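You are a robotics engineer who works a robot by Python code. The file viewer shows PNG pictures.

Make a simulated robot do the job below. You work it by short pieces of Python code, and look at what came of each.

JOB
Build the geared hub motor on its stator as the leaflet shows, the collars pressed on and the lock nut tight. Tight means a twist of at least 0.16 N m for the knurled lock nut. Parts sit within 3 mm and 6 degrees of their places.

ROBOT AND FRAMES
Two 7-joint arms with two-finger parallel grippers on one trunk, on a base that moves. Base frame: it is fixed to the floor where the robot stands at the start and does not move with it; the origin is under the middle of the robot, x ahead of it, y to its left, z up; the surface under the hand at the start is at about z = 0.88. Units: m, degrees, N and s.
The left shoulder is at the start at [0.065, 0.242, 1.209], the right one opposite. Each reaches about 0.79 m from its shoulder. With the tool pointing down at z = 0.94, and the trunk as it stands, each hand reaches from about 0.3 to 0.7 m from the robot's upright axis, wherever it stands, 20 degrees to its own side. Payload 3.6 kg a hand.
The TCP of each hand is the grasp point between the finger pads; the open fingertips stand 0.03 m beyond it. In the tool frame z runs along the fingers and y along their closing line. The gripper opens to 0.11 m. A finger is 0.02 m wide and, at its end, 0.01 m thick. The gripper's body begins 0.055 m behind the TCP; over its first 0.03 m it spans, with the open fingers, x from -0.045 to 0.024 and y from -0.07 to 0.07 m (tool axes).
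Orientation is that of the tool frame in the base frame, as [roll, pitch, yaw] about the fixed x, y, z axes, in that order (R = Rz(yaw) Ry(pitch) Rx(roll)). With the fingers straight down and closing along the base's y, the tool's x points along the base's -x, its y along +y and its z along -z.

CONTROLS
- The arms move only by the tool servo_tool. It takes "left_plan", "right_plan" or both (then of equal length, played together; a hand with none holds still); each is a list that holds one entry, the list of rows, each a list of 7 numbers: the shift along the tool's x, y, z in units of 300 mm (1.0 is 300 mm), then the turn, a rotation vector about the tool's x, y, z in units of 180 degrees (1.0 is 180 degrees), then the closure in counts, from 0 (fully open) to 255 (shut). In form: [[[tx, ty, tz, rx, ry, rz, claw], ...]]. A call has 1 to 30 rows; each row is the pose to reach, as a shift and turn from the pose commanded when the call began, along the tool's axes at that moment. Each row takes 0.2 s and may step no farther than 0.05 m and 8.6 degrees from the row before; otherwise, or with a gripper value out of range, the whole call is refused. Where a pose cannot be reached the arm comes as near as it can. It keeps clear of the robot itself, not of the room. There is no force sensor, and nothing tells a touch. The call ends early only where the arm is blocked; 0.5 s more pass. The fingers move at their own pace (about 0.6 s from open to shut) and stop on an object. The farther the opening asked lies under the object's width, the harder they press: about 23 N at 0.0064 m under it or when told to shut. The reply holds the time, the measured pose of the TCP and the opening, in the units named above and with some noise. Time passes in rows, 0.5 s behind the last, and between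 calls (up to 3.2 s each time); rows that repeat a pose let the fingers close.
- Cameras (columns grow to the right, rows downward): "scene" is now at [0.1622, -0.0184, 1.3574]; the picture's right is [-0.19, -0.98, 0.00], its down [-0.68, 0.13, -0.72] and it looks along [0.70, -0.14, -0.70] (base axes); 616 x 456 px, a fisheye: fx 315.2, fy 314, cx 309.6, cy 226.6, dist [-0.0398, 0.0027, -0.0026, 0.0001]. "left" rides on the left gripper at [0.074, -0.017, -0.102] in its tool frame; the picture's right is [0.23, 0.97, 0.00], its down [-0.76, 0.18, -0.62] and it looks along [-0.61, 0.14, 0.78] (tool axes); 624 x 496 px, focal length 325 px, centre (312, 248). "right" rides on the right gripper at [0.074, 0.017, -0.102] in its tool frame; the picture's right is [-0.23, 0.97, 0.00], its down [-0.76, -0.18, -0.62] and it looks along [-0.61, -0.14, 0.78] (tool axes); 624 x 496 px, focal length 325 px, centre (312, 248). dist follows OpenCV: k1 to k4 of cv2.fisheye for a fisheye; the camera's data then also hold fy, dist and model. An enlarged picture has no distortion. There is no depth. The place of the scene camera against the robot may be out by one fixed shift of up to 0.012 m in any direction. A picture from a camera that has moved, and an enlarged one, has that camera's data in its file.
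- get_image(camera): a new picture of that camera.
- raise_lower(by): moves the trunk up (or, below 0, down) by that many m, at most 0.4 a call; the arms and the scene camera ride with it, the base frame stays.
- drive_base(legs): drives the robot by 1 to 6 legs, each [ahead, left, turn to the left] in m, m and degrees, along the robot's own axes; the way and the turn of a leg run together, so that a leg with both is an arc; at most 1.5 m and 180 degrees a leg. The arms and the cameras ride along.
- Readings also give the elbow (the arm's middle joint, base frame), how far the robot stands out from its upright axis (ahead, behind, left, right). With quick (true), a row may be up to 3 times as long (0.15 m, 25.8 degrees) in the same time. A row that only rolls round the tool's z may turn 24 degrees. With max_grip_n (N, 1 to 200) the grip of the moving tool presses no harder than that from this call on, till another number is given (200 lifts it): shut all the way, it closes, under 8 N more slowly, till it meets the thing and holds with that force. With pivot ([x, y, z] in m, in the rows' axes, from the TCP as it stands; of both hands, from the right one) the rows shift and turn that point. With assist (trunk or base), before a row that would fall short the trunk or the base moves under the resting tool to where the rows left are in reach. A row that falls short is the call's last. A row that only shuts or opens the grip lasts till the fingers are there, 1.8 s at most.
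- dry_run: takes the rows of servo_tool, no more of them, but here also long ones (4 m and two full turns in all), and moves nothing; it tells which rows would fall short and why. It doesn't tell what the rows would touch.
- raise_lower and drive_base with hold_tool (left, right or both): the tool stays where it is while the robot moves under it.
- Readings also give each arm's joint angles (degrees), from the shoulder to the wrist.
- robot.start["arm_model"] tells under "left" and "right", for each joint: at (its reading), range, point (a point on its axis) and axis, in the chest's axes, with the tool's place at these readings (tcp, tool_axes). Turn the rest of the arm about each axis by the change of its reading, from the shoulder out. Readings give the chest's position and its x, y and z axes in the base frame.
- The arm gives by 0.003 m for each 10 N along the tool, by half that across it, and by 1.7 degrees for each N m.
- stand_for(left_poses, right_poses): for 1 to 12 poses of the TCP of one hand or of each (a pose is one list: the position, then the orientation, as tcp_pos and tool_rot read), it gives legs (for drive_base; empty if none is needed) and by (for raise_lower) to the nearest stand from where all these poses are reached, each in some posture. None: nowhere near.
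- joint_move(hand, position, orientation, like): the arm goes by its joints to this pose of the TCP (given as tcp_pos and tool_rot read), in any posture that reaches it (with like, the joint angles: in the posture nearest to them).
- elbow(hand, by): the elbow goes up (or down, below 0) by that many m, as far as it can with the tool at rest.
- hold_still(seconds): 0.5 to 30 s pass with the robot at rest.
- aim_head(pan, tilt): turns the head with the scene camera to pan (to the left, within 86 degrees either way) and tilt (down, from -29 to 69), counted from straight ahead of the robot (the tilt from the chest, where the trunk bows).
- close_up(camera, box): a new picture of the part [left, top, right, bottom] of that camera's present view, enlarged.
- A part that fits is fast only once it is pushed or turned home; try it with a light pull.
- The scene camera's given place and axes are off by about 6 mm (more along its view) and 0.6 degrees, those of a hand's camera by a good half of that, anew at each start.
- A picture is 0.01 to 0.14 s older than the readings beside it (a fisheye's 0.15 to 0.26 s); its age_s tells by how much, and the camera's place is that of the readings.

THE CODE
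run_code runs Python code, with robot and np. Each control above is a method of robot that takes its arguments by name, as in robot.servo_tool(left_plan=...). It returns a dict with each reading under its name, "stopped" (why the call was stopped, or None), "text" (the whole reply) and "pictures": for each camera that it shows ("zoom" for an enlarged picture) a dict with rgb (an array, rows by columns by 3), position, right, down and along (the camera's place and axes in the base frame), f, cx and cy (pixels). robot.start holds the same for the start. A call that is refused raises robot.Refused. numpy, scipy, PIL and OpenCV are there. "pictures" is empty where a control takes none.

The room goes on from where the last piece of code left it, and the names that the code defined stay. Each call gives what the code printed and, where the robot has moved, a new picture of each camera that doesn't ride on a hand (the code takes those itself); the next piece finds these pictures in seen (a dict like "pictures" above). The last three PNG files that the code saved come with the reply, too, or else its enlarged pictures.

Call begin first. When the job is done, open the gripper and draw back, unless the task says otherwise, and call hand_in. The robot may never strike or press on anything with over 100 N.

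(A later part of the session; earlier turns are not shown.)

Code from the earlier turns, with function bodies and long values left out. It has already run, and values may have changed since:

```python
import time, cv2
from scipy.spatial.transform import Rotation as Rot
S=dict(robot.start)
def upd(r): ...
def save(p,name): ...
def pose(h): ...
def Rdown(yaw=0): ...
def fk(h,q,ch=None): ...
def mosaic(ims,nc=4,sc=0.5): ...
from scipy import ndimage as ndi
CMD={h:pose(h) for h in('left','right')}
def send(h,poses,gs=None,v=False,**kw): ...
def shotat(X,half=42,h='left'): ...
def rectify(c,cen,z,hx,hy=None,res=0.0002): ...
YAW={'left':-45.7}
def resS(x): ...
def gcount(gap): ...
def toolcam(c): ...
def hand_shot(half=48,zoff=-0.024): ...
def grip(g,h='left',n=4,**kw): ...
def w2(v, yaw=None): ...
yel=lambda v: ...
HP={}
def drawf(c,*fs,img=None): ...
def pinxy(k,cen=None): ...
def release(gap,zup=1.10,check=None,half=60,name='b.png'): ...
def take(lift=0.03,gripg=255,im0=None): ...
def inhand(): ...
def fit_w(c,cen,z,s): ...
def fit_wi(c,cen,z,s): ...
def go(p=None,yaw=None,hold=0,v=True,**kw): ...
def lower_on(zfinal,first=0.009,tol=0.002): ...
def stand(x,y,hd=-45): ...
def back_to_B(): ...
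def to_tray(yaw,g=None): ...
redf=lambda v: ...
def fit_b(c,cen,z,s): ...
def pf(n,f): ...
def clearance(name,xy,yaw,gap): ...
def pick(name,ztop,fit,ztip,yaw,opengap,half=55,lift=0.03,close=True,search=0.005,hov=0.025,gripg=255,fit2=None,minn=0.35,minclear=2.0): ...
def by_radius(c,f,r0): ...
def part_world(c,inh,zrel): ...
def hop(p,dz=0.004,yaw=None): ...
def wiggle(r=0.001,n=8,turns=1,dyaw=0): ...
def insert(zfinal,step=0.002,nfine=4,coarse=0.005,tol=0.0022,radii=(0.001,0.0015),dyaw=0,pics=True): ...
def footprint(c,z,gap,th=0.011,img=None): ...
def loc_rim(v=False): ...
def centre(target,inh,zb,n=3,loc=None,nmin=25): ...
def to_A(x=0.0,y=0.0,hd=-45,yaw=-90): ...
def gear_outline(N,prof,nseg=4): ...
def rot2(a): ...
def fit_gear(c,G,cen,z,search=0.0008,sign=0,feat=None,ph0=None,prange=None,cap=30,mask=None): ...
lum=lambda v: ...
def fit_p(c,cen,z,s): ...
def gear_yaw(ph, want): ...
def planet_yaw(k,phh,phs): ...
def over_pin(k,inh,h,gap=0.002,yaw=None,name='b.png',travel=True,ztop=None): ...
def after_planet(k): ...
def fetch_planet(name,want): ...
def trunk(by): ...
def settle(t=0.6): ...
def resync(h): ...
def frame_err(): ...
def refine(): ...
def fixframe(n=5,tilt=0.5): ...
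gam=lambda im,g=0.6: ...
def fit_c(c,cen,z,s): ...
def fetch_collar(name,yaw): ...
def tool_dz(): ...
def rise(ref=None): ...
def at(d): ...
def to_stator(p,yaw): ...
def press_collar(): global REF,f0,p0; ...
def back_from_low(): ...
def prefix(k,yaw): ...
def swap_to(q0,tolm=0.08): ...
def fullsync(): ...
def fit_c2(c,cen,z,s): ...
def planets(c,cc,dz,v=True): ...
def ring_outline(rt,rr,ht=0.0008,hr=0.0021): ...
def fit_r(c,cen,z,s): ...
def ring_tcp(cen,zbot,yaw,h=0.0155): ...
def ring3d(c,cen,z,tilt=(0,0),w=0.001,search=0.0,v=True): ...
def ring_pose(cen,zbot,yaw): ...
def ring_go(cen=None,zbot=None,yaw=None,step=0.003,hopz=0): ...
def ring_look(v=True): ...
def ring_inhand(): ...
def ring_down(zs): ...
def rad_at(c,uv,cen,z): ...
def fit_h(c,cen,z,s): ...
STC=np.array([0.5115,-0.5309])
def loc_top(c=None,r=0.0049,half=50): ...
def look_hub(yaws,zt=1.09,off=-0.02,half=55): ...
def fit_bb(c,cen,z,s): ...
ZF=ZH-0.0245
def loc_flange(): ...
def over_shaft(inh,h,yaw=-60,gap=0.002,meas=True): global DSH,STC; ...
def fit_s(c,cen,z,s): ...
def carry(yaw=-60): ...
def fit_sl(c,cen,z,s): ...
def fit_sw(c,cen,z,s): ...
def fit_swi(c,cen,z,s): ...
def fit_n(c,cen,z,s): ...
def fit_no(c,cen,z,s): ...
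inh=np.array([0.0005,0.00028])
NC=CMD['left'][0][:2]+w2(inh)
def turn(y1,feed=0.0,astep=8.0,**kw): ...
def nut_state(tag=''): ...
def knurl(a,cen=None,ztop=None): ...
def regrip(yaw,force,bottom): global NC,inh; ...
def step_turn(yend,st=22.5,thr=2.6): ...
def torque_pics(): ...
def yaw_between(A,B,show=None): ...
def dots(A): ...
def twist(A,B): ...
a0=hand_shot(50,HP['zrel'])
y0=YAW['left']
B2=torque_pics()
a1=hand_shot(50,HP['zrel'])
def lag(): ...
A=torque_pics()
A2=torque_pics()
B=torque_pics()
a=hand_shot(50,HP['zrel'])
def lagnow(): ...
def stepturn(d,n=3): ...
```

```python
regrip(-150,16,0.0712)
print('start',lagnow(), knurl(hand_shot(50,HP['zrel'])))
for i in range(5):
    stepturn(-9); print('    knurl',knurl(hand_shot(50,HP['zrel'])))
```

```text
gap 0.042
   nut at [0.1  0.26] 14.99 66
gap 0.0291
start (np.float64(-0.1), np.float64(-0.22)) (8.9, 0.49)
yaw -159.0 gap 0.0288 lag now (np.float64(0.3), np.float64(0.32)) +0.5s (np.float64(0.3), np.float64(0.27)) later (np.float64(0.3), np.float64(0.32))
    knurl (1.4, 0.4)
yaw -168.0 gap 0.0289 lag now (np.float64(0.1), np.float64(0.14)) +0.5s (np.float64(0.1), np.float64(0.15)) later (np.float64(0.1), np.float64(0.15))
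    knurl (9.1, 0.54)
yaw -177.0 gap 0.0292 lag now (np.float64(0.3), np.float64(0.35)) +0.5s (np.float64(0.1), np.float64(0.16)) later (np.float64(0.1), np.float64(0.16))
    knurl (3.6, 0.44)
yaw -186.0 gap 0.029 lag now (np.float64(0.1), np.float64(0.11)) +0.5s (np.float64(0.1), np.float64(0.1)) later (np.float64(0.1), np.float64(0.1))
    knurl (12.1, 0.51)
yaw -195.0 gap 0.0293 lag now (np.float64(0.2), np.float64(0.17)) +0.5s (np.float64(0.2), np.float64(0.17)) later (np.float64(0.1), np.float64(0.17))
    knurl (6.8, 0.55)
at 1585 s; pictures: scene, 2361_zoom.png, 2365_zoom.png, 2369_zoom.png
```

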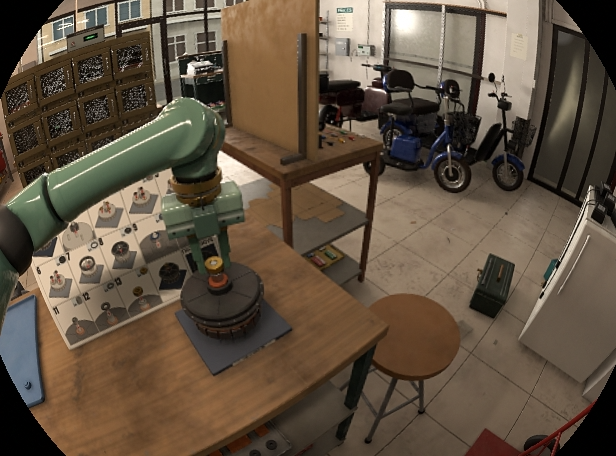

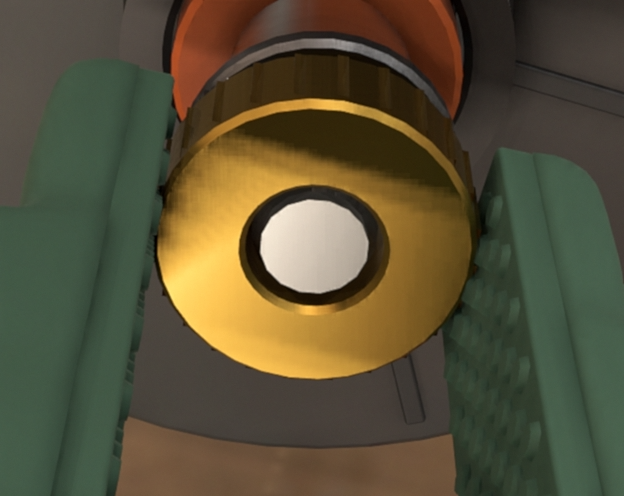

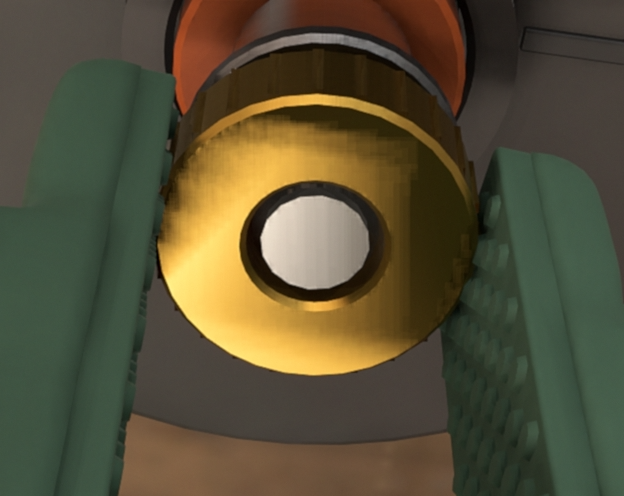

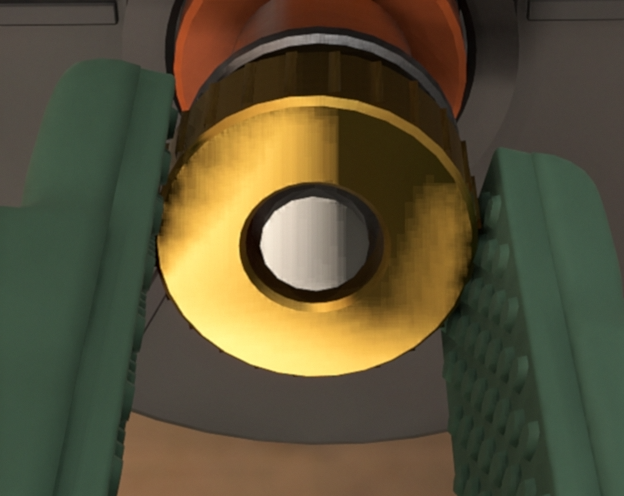

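```python
def wk():
    a=hand_shot(50,HP['zrel']); g=fit_no(toolcam(a),inh,HP['zrel'],0.002); k=knurl(a,cen=g['c'])
    return f"world phase {(k[0]+YAW['left'])%15:.1f} q {k[1]} centre {(g['c']*1000).round(2)} r {g['r']*1000:.2f} n {g['n']}"
print(wk())
grip(gcount(0.042),max_grip_n=200); print(wk())
turn(-120,0); print(wk())
regrip(-120,200,0.0712)
print('start',lagnow(), wk())
for i in range(8):
    stepturn(-6,2); print('    ',wk())
```

```text
world phase 6.7 q 0.56 centre [-0.13  0.24] r 15.00 n 63
gap 0.0421
world phase 6.8 q 0.54 centre [-0.7   0.47] r 14.91 n 66
world phase 7.4 q 0.46 centre [-0.67  0.54] r 14.92 n 71
gap 0.0421
   nut at [-0.51  0.17] 14.98 71
   nut at [ 0.07 -0.15] 14.96 70
gap 0.029
start (np.float64(-0.1), np.float64(-0.06)) world phase 7.0 q 0.52 centre [-0.15  0.17] r 14.94 n 63
yaw -126.0 gap 0.029 lag now (np.float64(0.7), np.float64(0.82)) +0.5s (np.float64(0.6), np.float64(0.66)) later (np.float64(0.6), np.float64(0.46))
     world phase 1.6 q 0.5 centre [-0.17  0.17] r 14.93 n 65
yaw -132.0 gap 0.029 lag now (np.float64(0.6), np.float64(0.53)) +0.5s (np.float64(0.5), np.float64(0.53)) later (np.float64(0.5), np.float64(0.53))
     world phase 12.2 q 0.53 centre [0.1  0.23] r 14.93 n 62
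yaw -138.0 gap 0.0291 lag now (np.float64(0.2), np.float64(0.15)) +0.5s (np.float64(0.2), np.float64(0.25)) later (np.float64(0.2), np.float64(0.15))
     world phase 13.1 q 0.51 centre [-0.38  0.21] r 14.90 n 62
yaw -144.0 gap 0.0288 lag now (np.float64(0.0), np.float64(0.02)) +0.5s (np.float64(0.0), np.float64(-0.08)) later (np.float64(-0.1), np.float64(-0.08))
     world phase 13.2 q 0.54 centre [-0.7   0.18] r 14.88 n 62
yaw -150.0 gap 0.0288 lag now (np.float64(0.6), np.float64(0.63)) +0.5s (np.float64(0.6), np.float64(0.48)) later (np.float64(0.6), np.float64(0.48))
     world phase 12.5 q 0.53 centre [-0.28  0.16] r 14.87 n 60
yaw -156.0 gap 0.0288 lag now (np.float64(0.5), np.float64(0.43)) +0.5s (np.float64(0.4), np.float64(0.43)) later (np.float64(0.4), np.float64(0.43))
     world phase 12.6 q 0.52 centre [-0.62  0.14] r 14.87 n 61
yaw -162.0 gap 0.0287 lag now (np.float64(0.3), np.float64(0.35)) +0.5s (np.float64(0.2), np.float64(0.29)) later (np.float64(0.2), np.float64(0.29))
     world phase 12.4 q 0.5 centre [-0.39  0.15] r 14.89 n 61
yaw -168.0 gap 0.0285 lag now (np.float64(0.3), np.float64(0.38)) +0.5s (np.float64(0.2), np.float64(0.38)) later (np.float64(0.2), np.float64(0.28))
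     world phase 12.1 q 0.51 centre [-0.18  0.14] r 14.90 n 61
at 1612 s; pictures: scene, 2410_zoom.png, 2414_zoom.png, 2418_zoom.png
```

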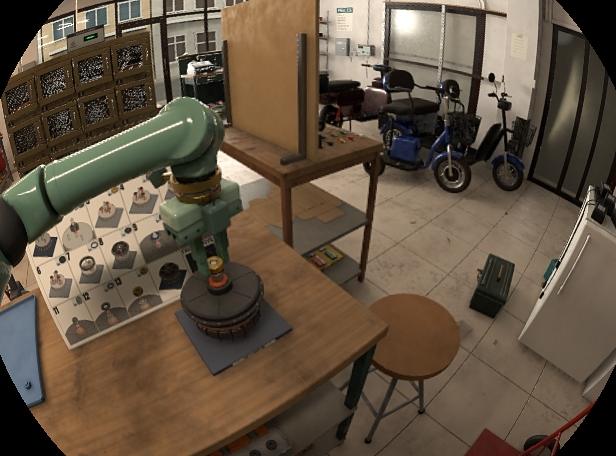

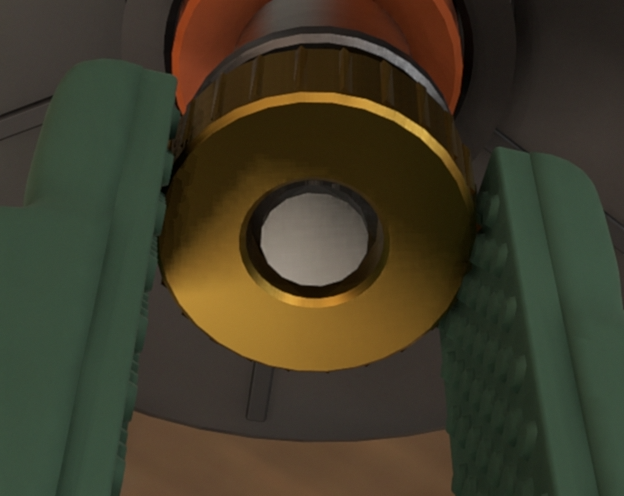

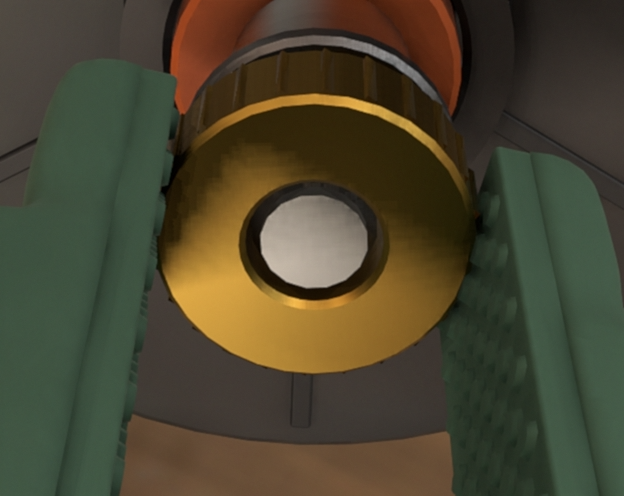

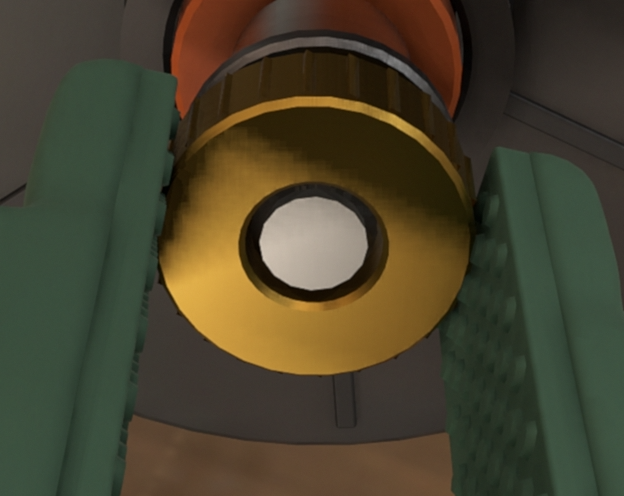

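```python
grip(gcount(0.045),max_grip_n=200); settle(1.0); print(wk())
go(np.r_[CMD['left'][0][:2],1.13],hold=1)
c=shotat([*STC,1.0],half=130); save(c['rgb'] if isinstance(c,dict) else c,'top.png')
```

```text
gap 0.0448
world phase 13.0 q 0.44 centre [-0.19  0.09] r 14.91 n 62
t=1616.8 cmd [ 0.5118 -0.5309  1.13  ] yaw -168.0 err [-1.3 -2.   0.9] gap 0.0448 q [110.1, 35.9, -87.2, 87.1, 144.1, -125.7, -26.9] elbow [0.5166, -0.2482, 1.2667]
at 1617 s; pictures: scene, top.png
```

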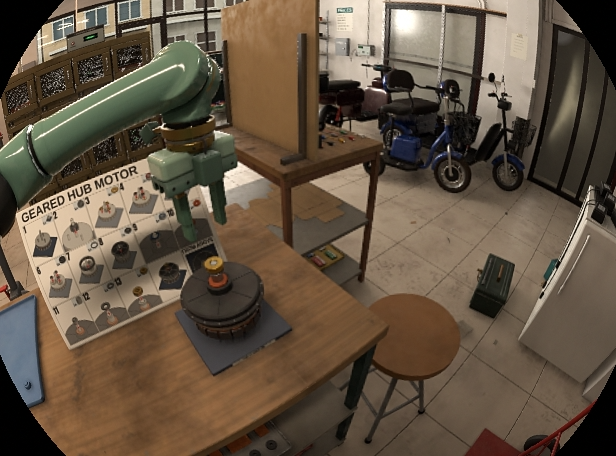

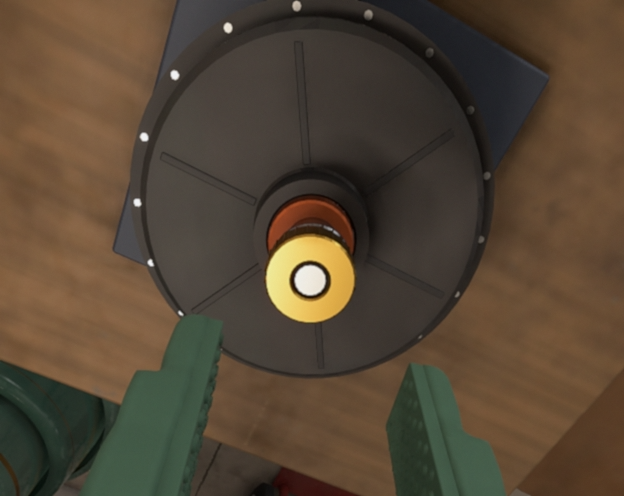

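```python
go([0.47,-0.42,1.14],-110,g=0)
go([0.44,-0.30,1.14],-60,g=0,hold=1)
from PIL import Image
z=robot.close_up(camera='scene',box=[160,235,310,375]); Image.fromarray(z['pictures']['zoom']['rgb']).save('final1.png')
z=robot.close_up(camera='scene',box=[10,150,240,350]); Image.fromarray(z['pictures']['zoom']['rgb']).save('final2.png')
z=robot.close_up(camera='scene',box=[190,248,250,298]); Image.fromarray(z['pictures']['zoom']['rgb']).save('final3.png')
print(z['text'][:1500])
```

```text
t=1618.9 cmd [ 0.47 -0.42  1.14] yaw -110.0 err [ 0.1 -1.6 -0.9] gap 0.1093 q [127.9, 54.2, -102.9, 114.8, 149.1, -114.8, 32.2] elbow [0.5123, -0.1365, 1.2988]
t=1621.5 cmd [ 0.44 -0.3   1.14] yaw -60.0 err [-1.  -0.8  0.1] gap 0.1093 q [148.8, 75.6, -115.8, 135.4, 157.6, -122.2, 85.6] elbow [0.4818, -0.0181, 1.277]
7.29 times; it has an f, cx and cy of its own
at 1621 s; pictures: scene, final1.png, final2.png, final3.png
```

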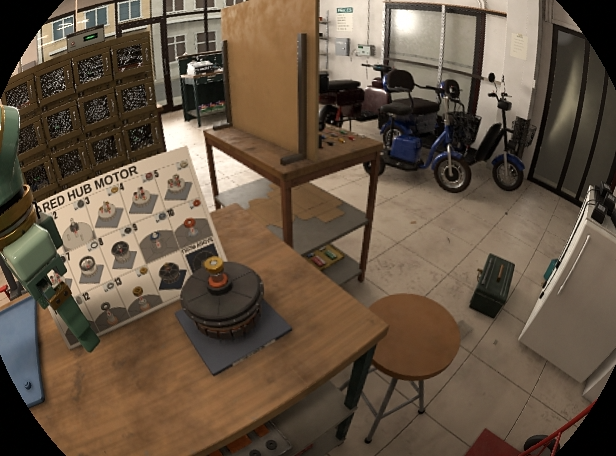

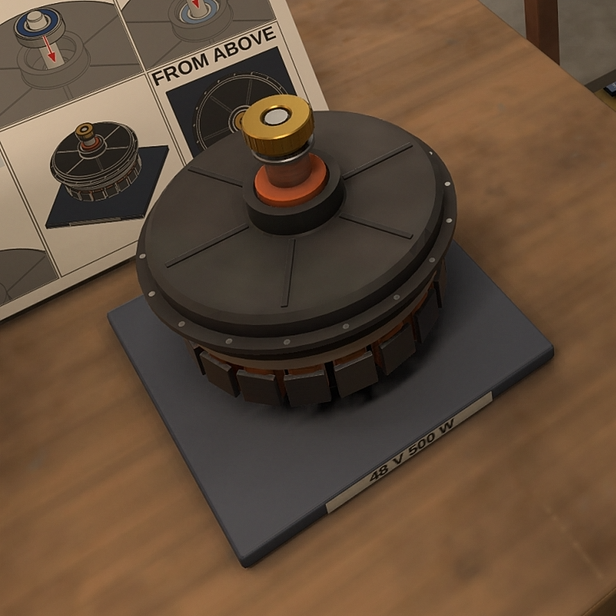

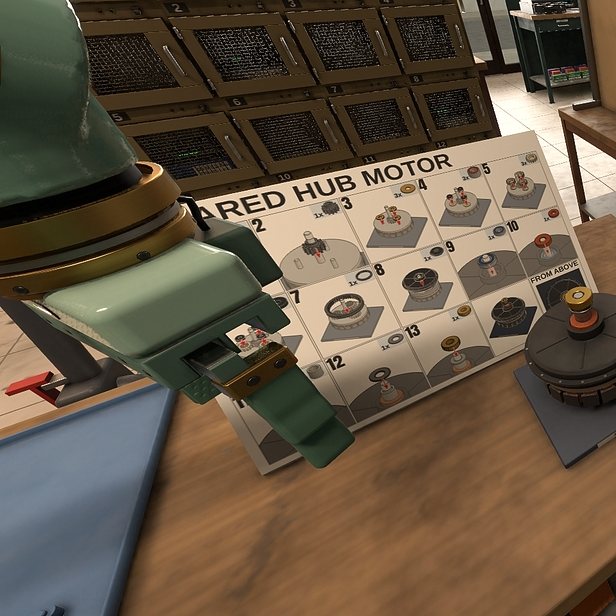

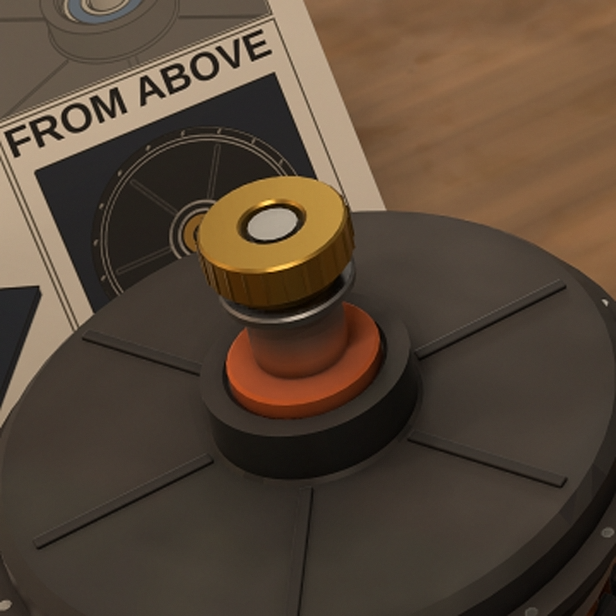

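```python
from scipy.spatial.transform import Slerp
def path(p1,R1,ds=0.025,da=5):
    p0,R0=CMD['left']; a=np.degrees(Rot.from_matrix(R0.T@R1).magnitude()); n=int(max(np.ceil(np.linalg.norm(p1-p0)/ds),np.ceil(a/da),1))
    sl=Slerp([0,1],Rot.from_matrix([R0,R1])); return [(p0+(p1-p0)*i/n,sl(i/n).as_matrix()) for i in range(1,n+1)]
psi=-75
R1=Rdown(psi)@Rot.from_euler('y',-22,degrees=True).as_matrix()
al=R1@np.array([-0.61,0.14,0.78]); print('look',al,'fingers',R1[:,2])
d=al[:2]/np.linalg.norm(al[:2])
camp=np.r_[np.array(STC)-0.27*d,1.06]; p1=camp-R1@np.array([0.074,-0.017,-0.102]); print(camp,p1,'tips',p1+R1@[0,0.06,0.03],p1+R1@[0,-0.06,0.03])
L=path(p1,R1); p0,R0=CMD['left']
rows=[list(R0.T@(np.array(p)-p0)/0.3)+list(Rot.from_matrix(R0.T@R).as_rotvec()/np.pi)+[0] for p,R in L]
print(robot.dry_run(left_plan=[rows])['text'])
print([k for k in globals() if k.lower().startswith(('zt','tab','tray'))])
```

```text
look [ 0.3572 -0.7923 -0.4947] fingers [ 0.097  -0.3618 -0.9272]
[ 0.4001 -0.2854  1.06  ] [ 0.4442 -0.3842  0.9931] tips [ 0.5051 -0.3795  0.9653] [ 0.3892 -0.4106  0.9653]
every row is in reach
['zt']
at 1621 s; pictures: scene
```

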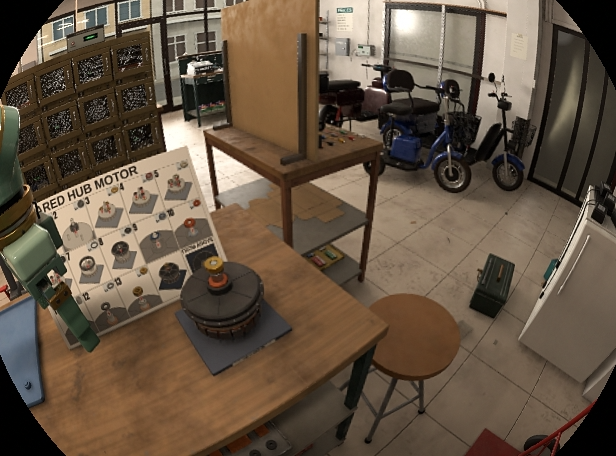

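```python
pA=CMD['left']
send('left',L,0,v=True); settle(0.8)
c=shotat([*STC,1.015],half=42); save(c['rgb'],'side1.png')
c2=shotat([*STC,0.985],half=125); save(c2['rgb'],'side2.png')
print(c['position'],c['f'])
```

```text
t=1623.3 cmd [ 0.4442 -0.3842  0.9931] err mm [-1.0109 -1.5943  0.2519] rot [ 0.39  0.1  -0.1 ] gap 0.1093 q [114.0, 75.0, -116.1, 141.9, 91.2, -74.5, 61.4]
[ 0.3994 -0.2813  1.0645] 1917.9
at 1624 s; pictures: scene, side1.png, side2.png
```

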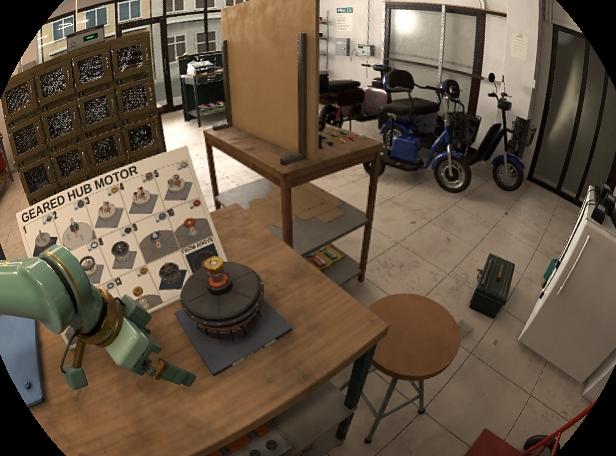

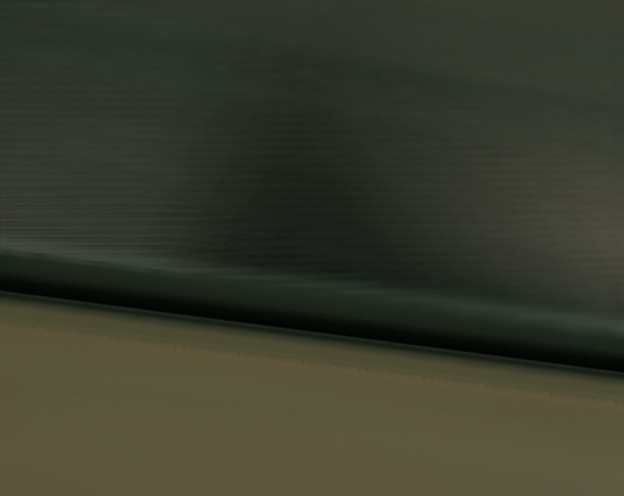

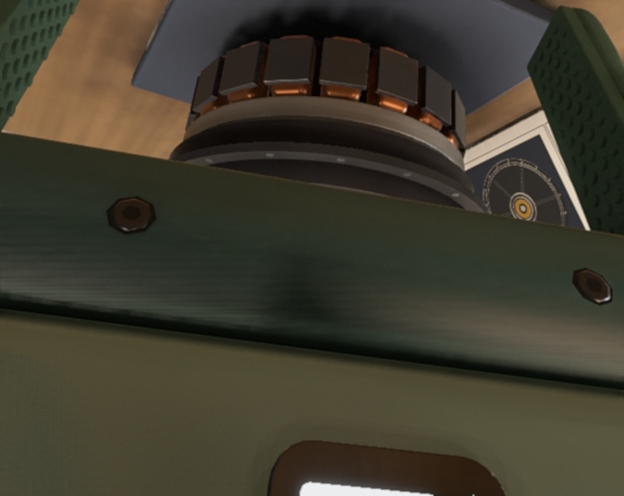

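```python
R2=Rdown(psi)@Rot.from_euler('y',-40,degrees=True).as_matrix()
camp=np.r_[np.array(STC)-0.28*d,1.05]; p2=camp-R2@np.array([0.074,-0.017,-0.102]); print(p2,'tips',p2+R2@[0,0.06,0.03],p2+R2@[0,-0.06,0.03])
L2=path(p2,R2); p0,R0=CMD['left']
rows=[list(R0.T@(np.array(p)-p0)/0.3)+list(Rot.from_matrix(R0.T@R).as_rotvec()/np.pi)+[0] for p,R in L2]
t=robot.dry_run(left_plan=[rows])['text']; print(t)
if 'every row' in t:
    send('left',L2,0,v=True); settle(0.8)
    c=shotat([*STC,1.015],half=42); save(c['rgb'][::-1,::-1].copy(),'side1.png')
    c2=shotat([*STC,0.985],half=125); save(c2['rgb'][::-1,::-1].copy(),'side2.png')
    print(c['position'],c['f'])
```

```text
[ 0.4441 -0.39    1.0194] tips [ 0.507  -0.3931  0.9964] [ 0.3911 -0.4241  0.9964]
left hand would fall short: row 2, 3, 4 (row 2: joint 4 at its end (1 is at the shoulder); short by 0.006 m and 4.0 degrees; the last pose is in reach with the trunk moved by 0.05 m; with assist the robot looks for a place from which the rows are in reach)
at 1624 s; pictures: scene
```

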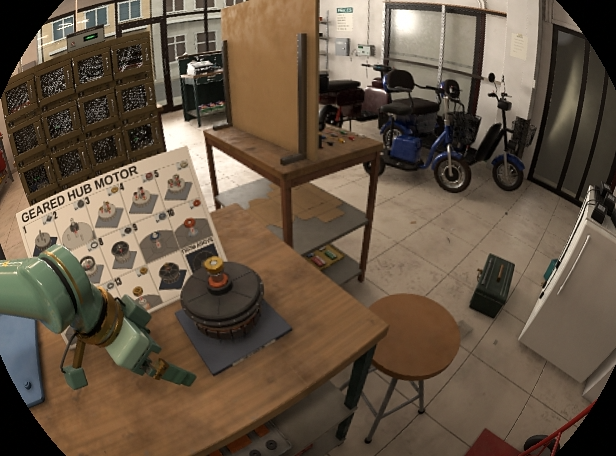

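```python
r=robot.raise_lower(by=0.08,hold_tool='left'); upd(r); print(r['stopped'],pose('left')[0],CMD['left'][0],S['left_joint angles'])
t=robot.dry_run(left_plan=[rows])['text']; print(t)
if 'every row' in t:
    send('left',L2,0,v=True); settle(0.8)
    c=shotat([*STC,1.015],half=42); save(c['rgb'][::-1,::-1].copy(),'side1.png')
    c2=shotat([*STC,0.985],half=125); save(c2['rgb'][::-1,::-1].copy(),'side2.png')
    print(c['position'],c['f'])
```

```text
None [ 0.4429 -0.3854  0.993 ] [ 0.4442 -0.3842  0.9931] [101.0, 68.3, -124.0, 133.3, 71.8, -60.8, 62.1]
every row is in reach
t=1627.2 cmd [ 0.4441 -0.39    1.0194] err mm [-2.1942 -0.1062  0.1703] rot [0.02 0.32 0.04] gap 0.1093 q [94.8, 78.5, -120.4, 139.6, 46.1, -48.4, 66.9]
[ 0.395  -0.2711  1.0529] 1917.5
at 1628 s; pictures: scene, side1.png, side2.png
```

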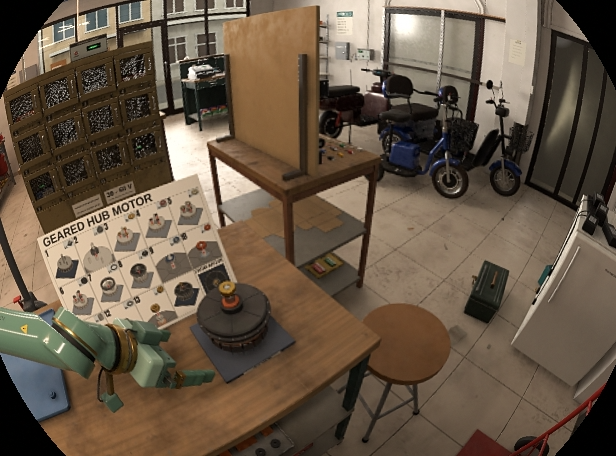

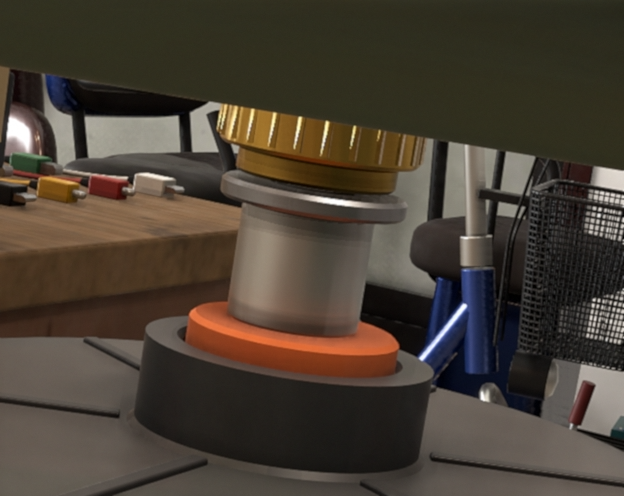

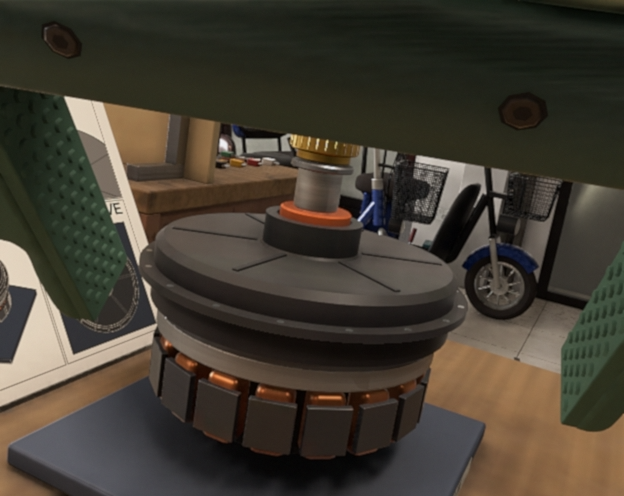

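```python
im=Image.fromarray(c['rgb'][::-1,::-1].copy()).rotate(7,resample=Image.BICUBIC,center=(312,248)).crop((190,90,450,270)).resize((1040,720),Image.LANCZOS); im.save('side3.png')
back=path(p1+[0,0,0.03],R1); send('left',back,0)
send('left',path(*pA),0,v=True); YAW['left']=-60; settle(0.6)
z=robot.close_up(camera='scene',box=[160,262,212,314]); Image.fromarray(z['pictures']['zoom']['rgb']).save('leaf1.png')
z=robot.close_up(camera='scene',box=[125,282,185,342]); Image.fromarray(z['pictures']['zoom']['rgb']).save('leaf2.png')
import glob,os
print(sorted([f for f in glob.glob('*.png') if not f[0].isdigit()]))
```

```text
t=1631.1 cmd [ 0.44 -0.3   1.14] err mm [-0.5 -1.1  0.5] rot [-0.1   0.17 -0.2 ] gap 0.1093 q [127.5, 76.5, -117.0, 136.5, 133.5, -107.4, 76.8]
['a.png', 'b.png', 'c.png', 'final1.png', 'final2.png', 'final3.png', 'leaf1.png', 'leaf2.png', 'side1.png', 'side2.png', 'side3.png', 'top.png']
at 1632 s; pictures: scene, side3.png, leaf1.png, leaf2.png
```

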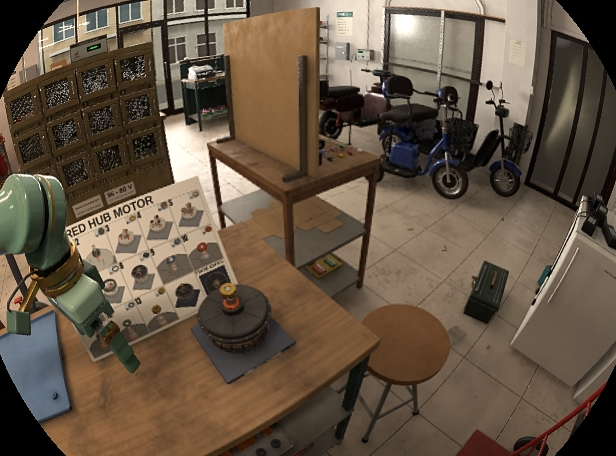

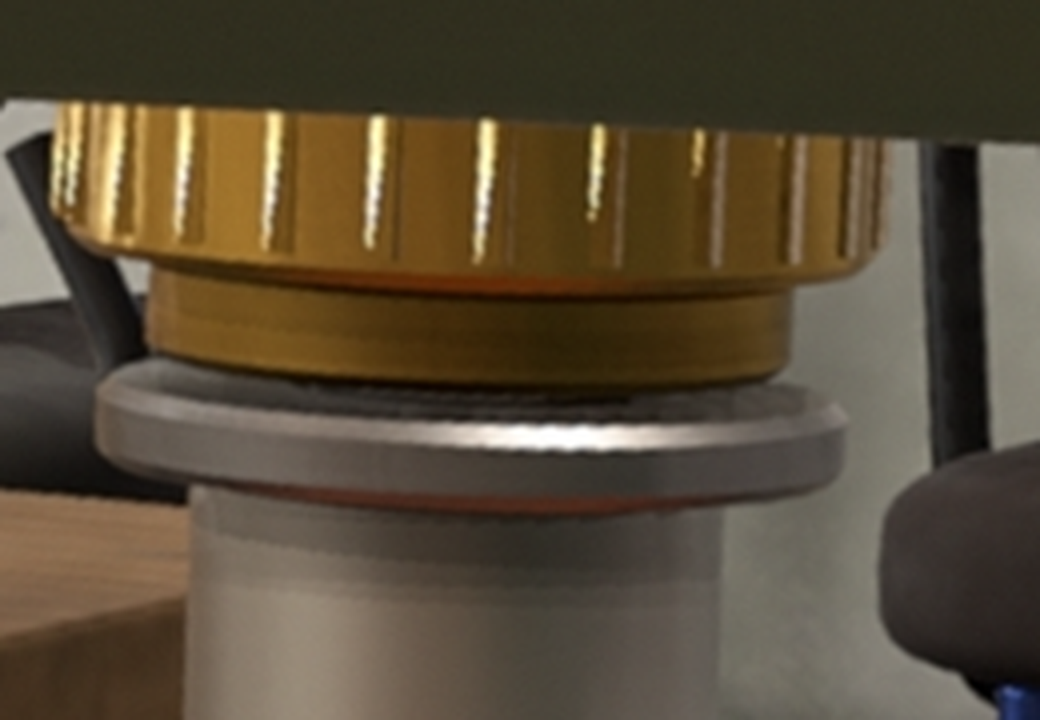

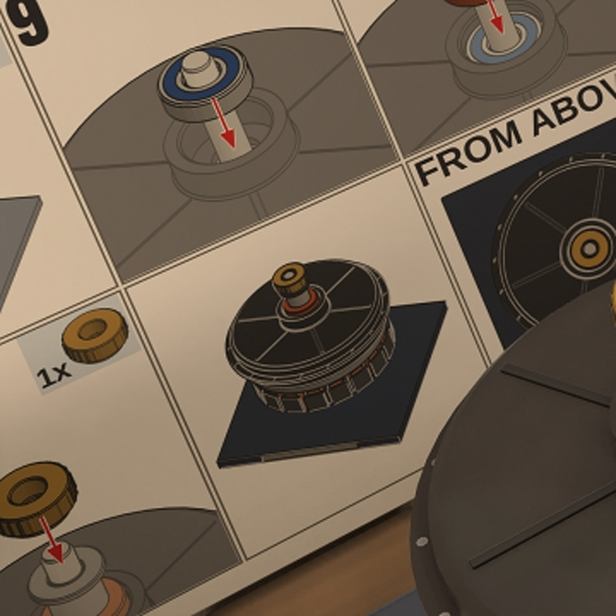

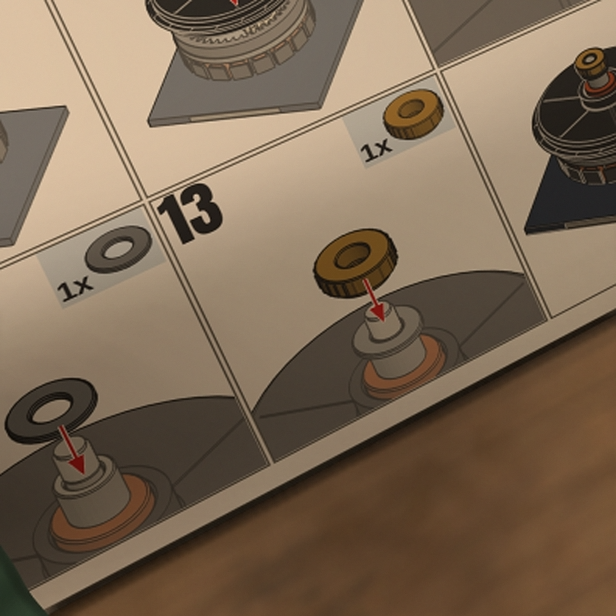

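```python
r=robot.aim_head(pan=55,tilt=52); upd(r)
g=robot.get_image(camera='scene'); Image.fromarray(g['pictures']['scene']['rgb']).save('tray.png')
z=robot.close_up(camera='scene',box=[120,120,480,400]); Image.fromarray(z['pictures']['zoom']['rgb']).save('tray2.png')
print({k:S[k] for k in S if 'gap' in k or 'tcp' in k})
```

```text
{'left_tcp_pos': [0.4395, -0.3011, 1.1404], 'left_finger_gap': 0.1093, 'right_tcp_pos': [0.0112, -0.6905, 1.3875], 'right_finger_gap': 0.11}
at 1633 s; pictures: scene, tray.png, tray2.png
```

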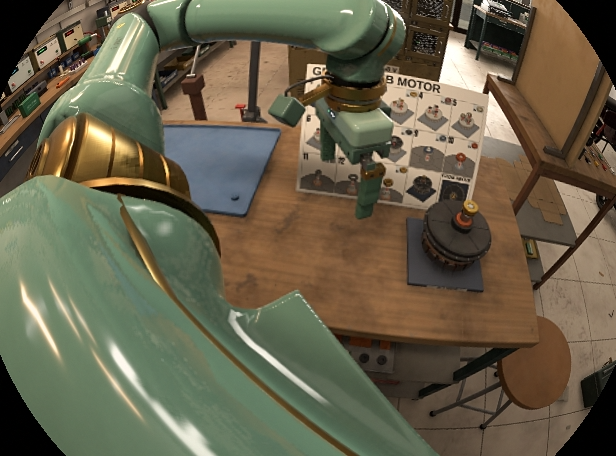

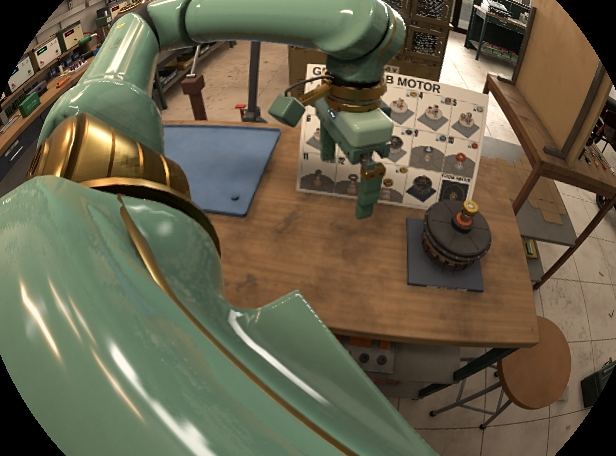

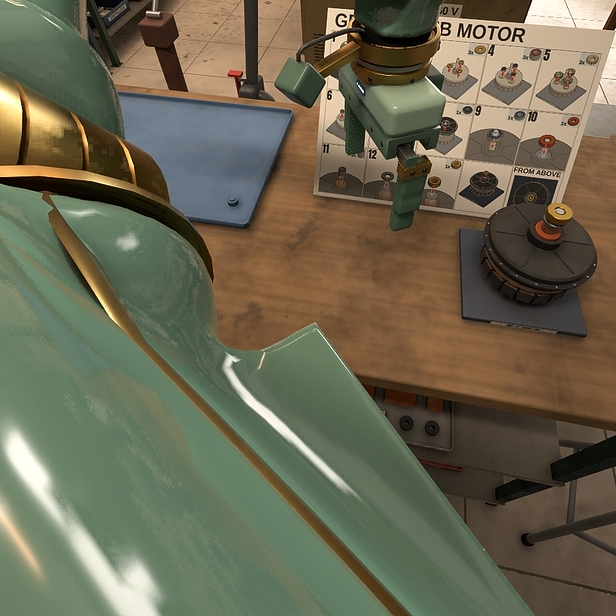

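Request:
hand_in()

```text
Handed in.
```

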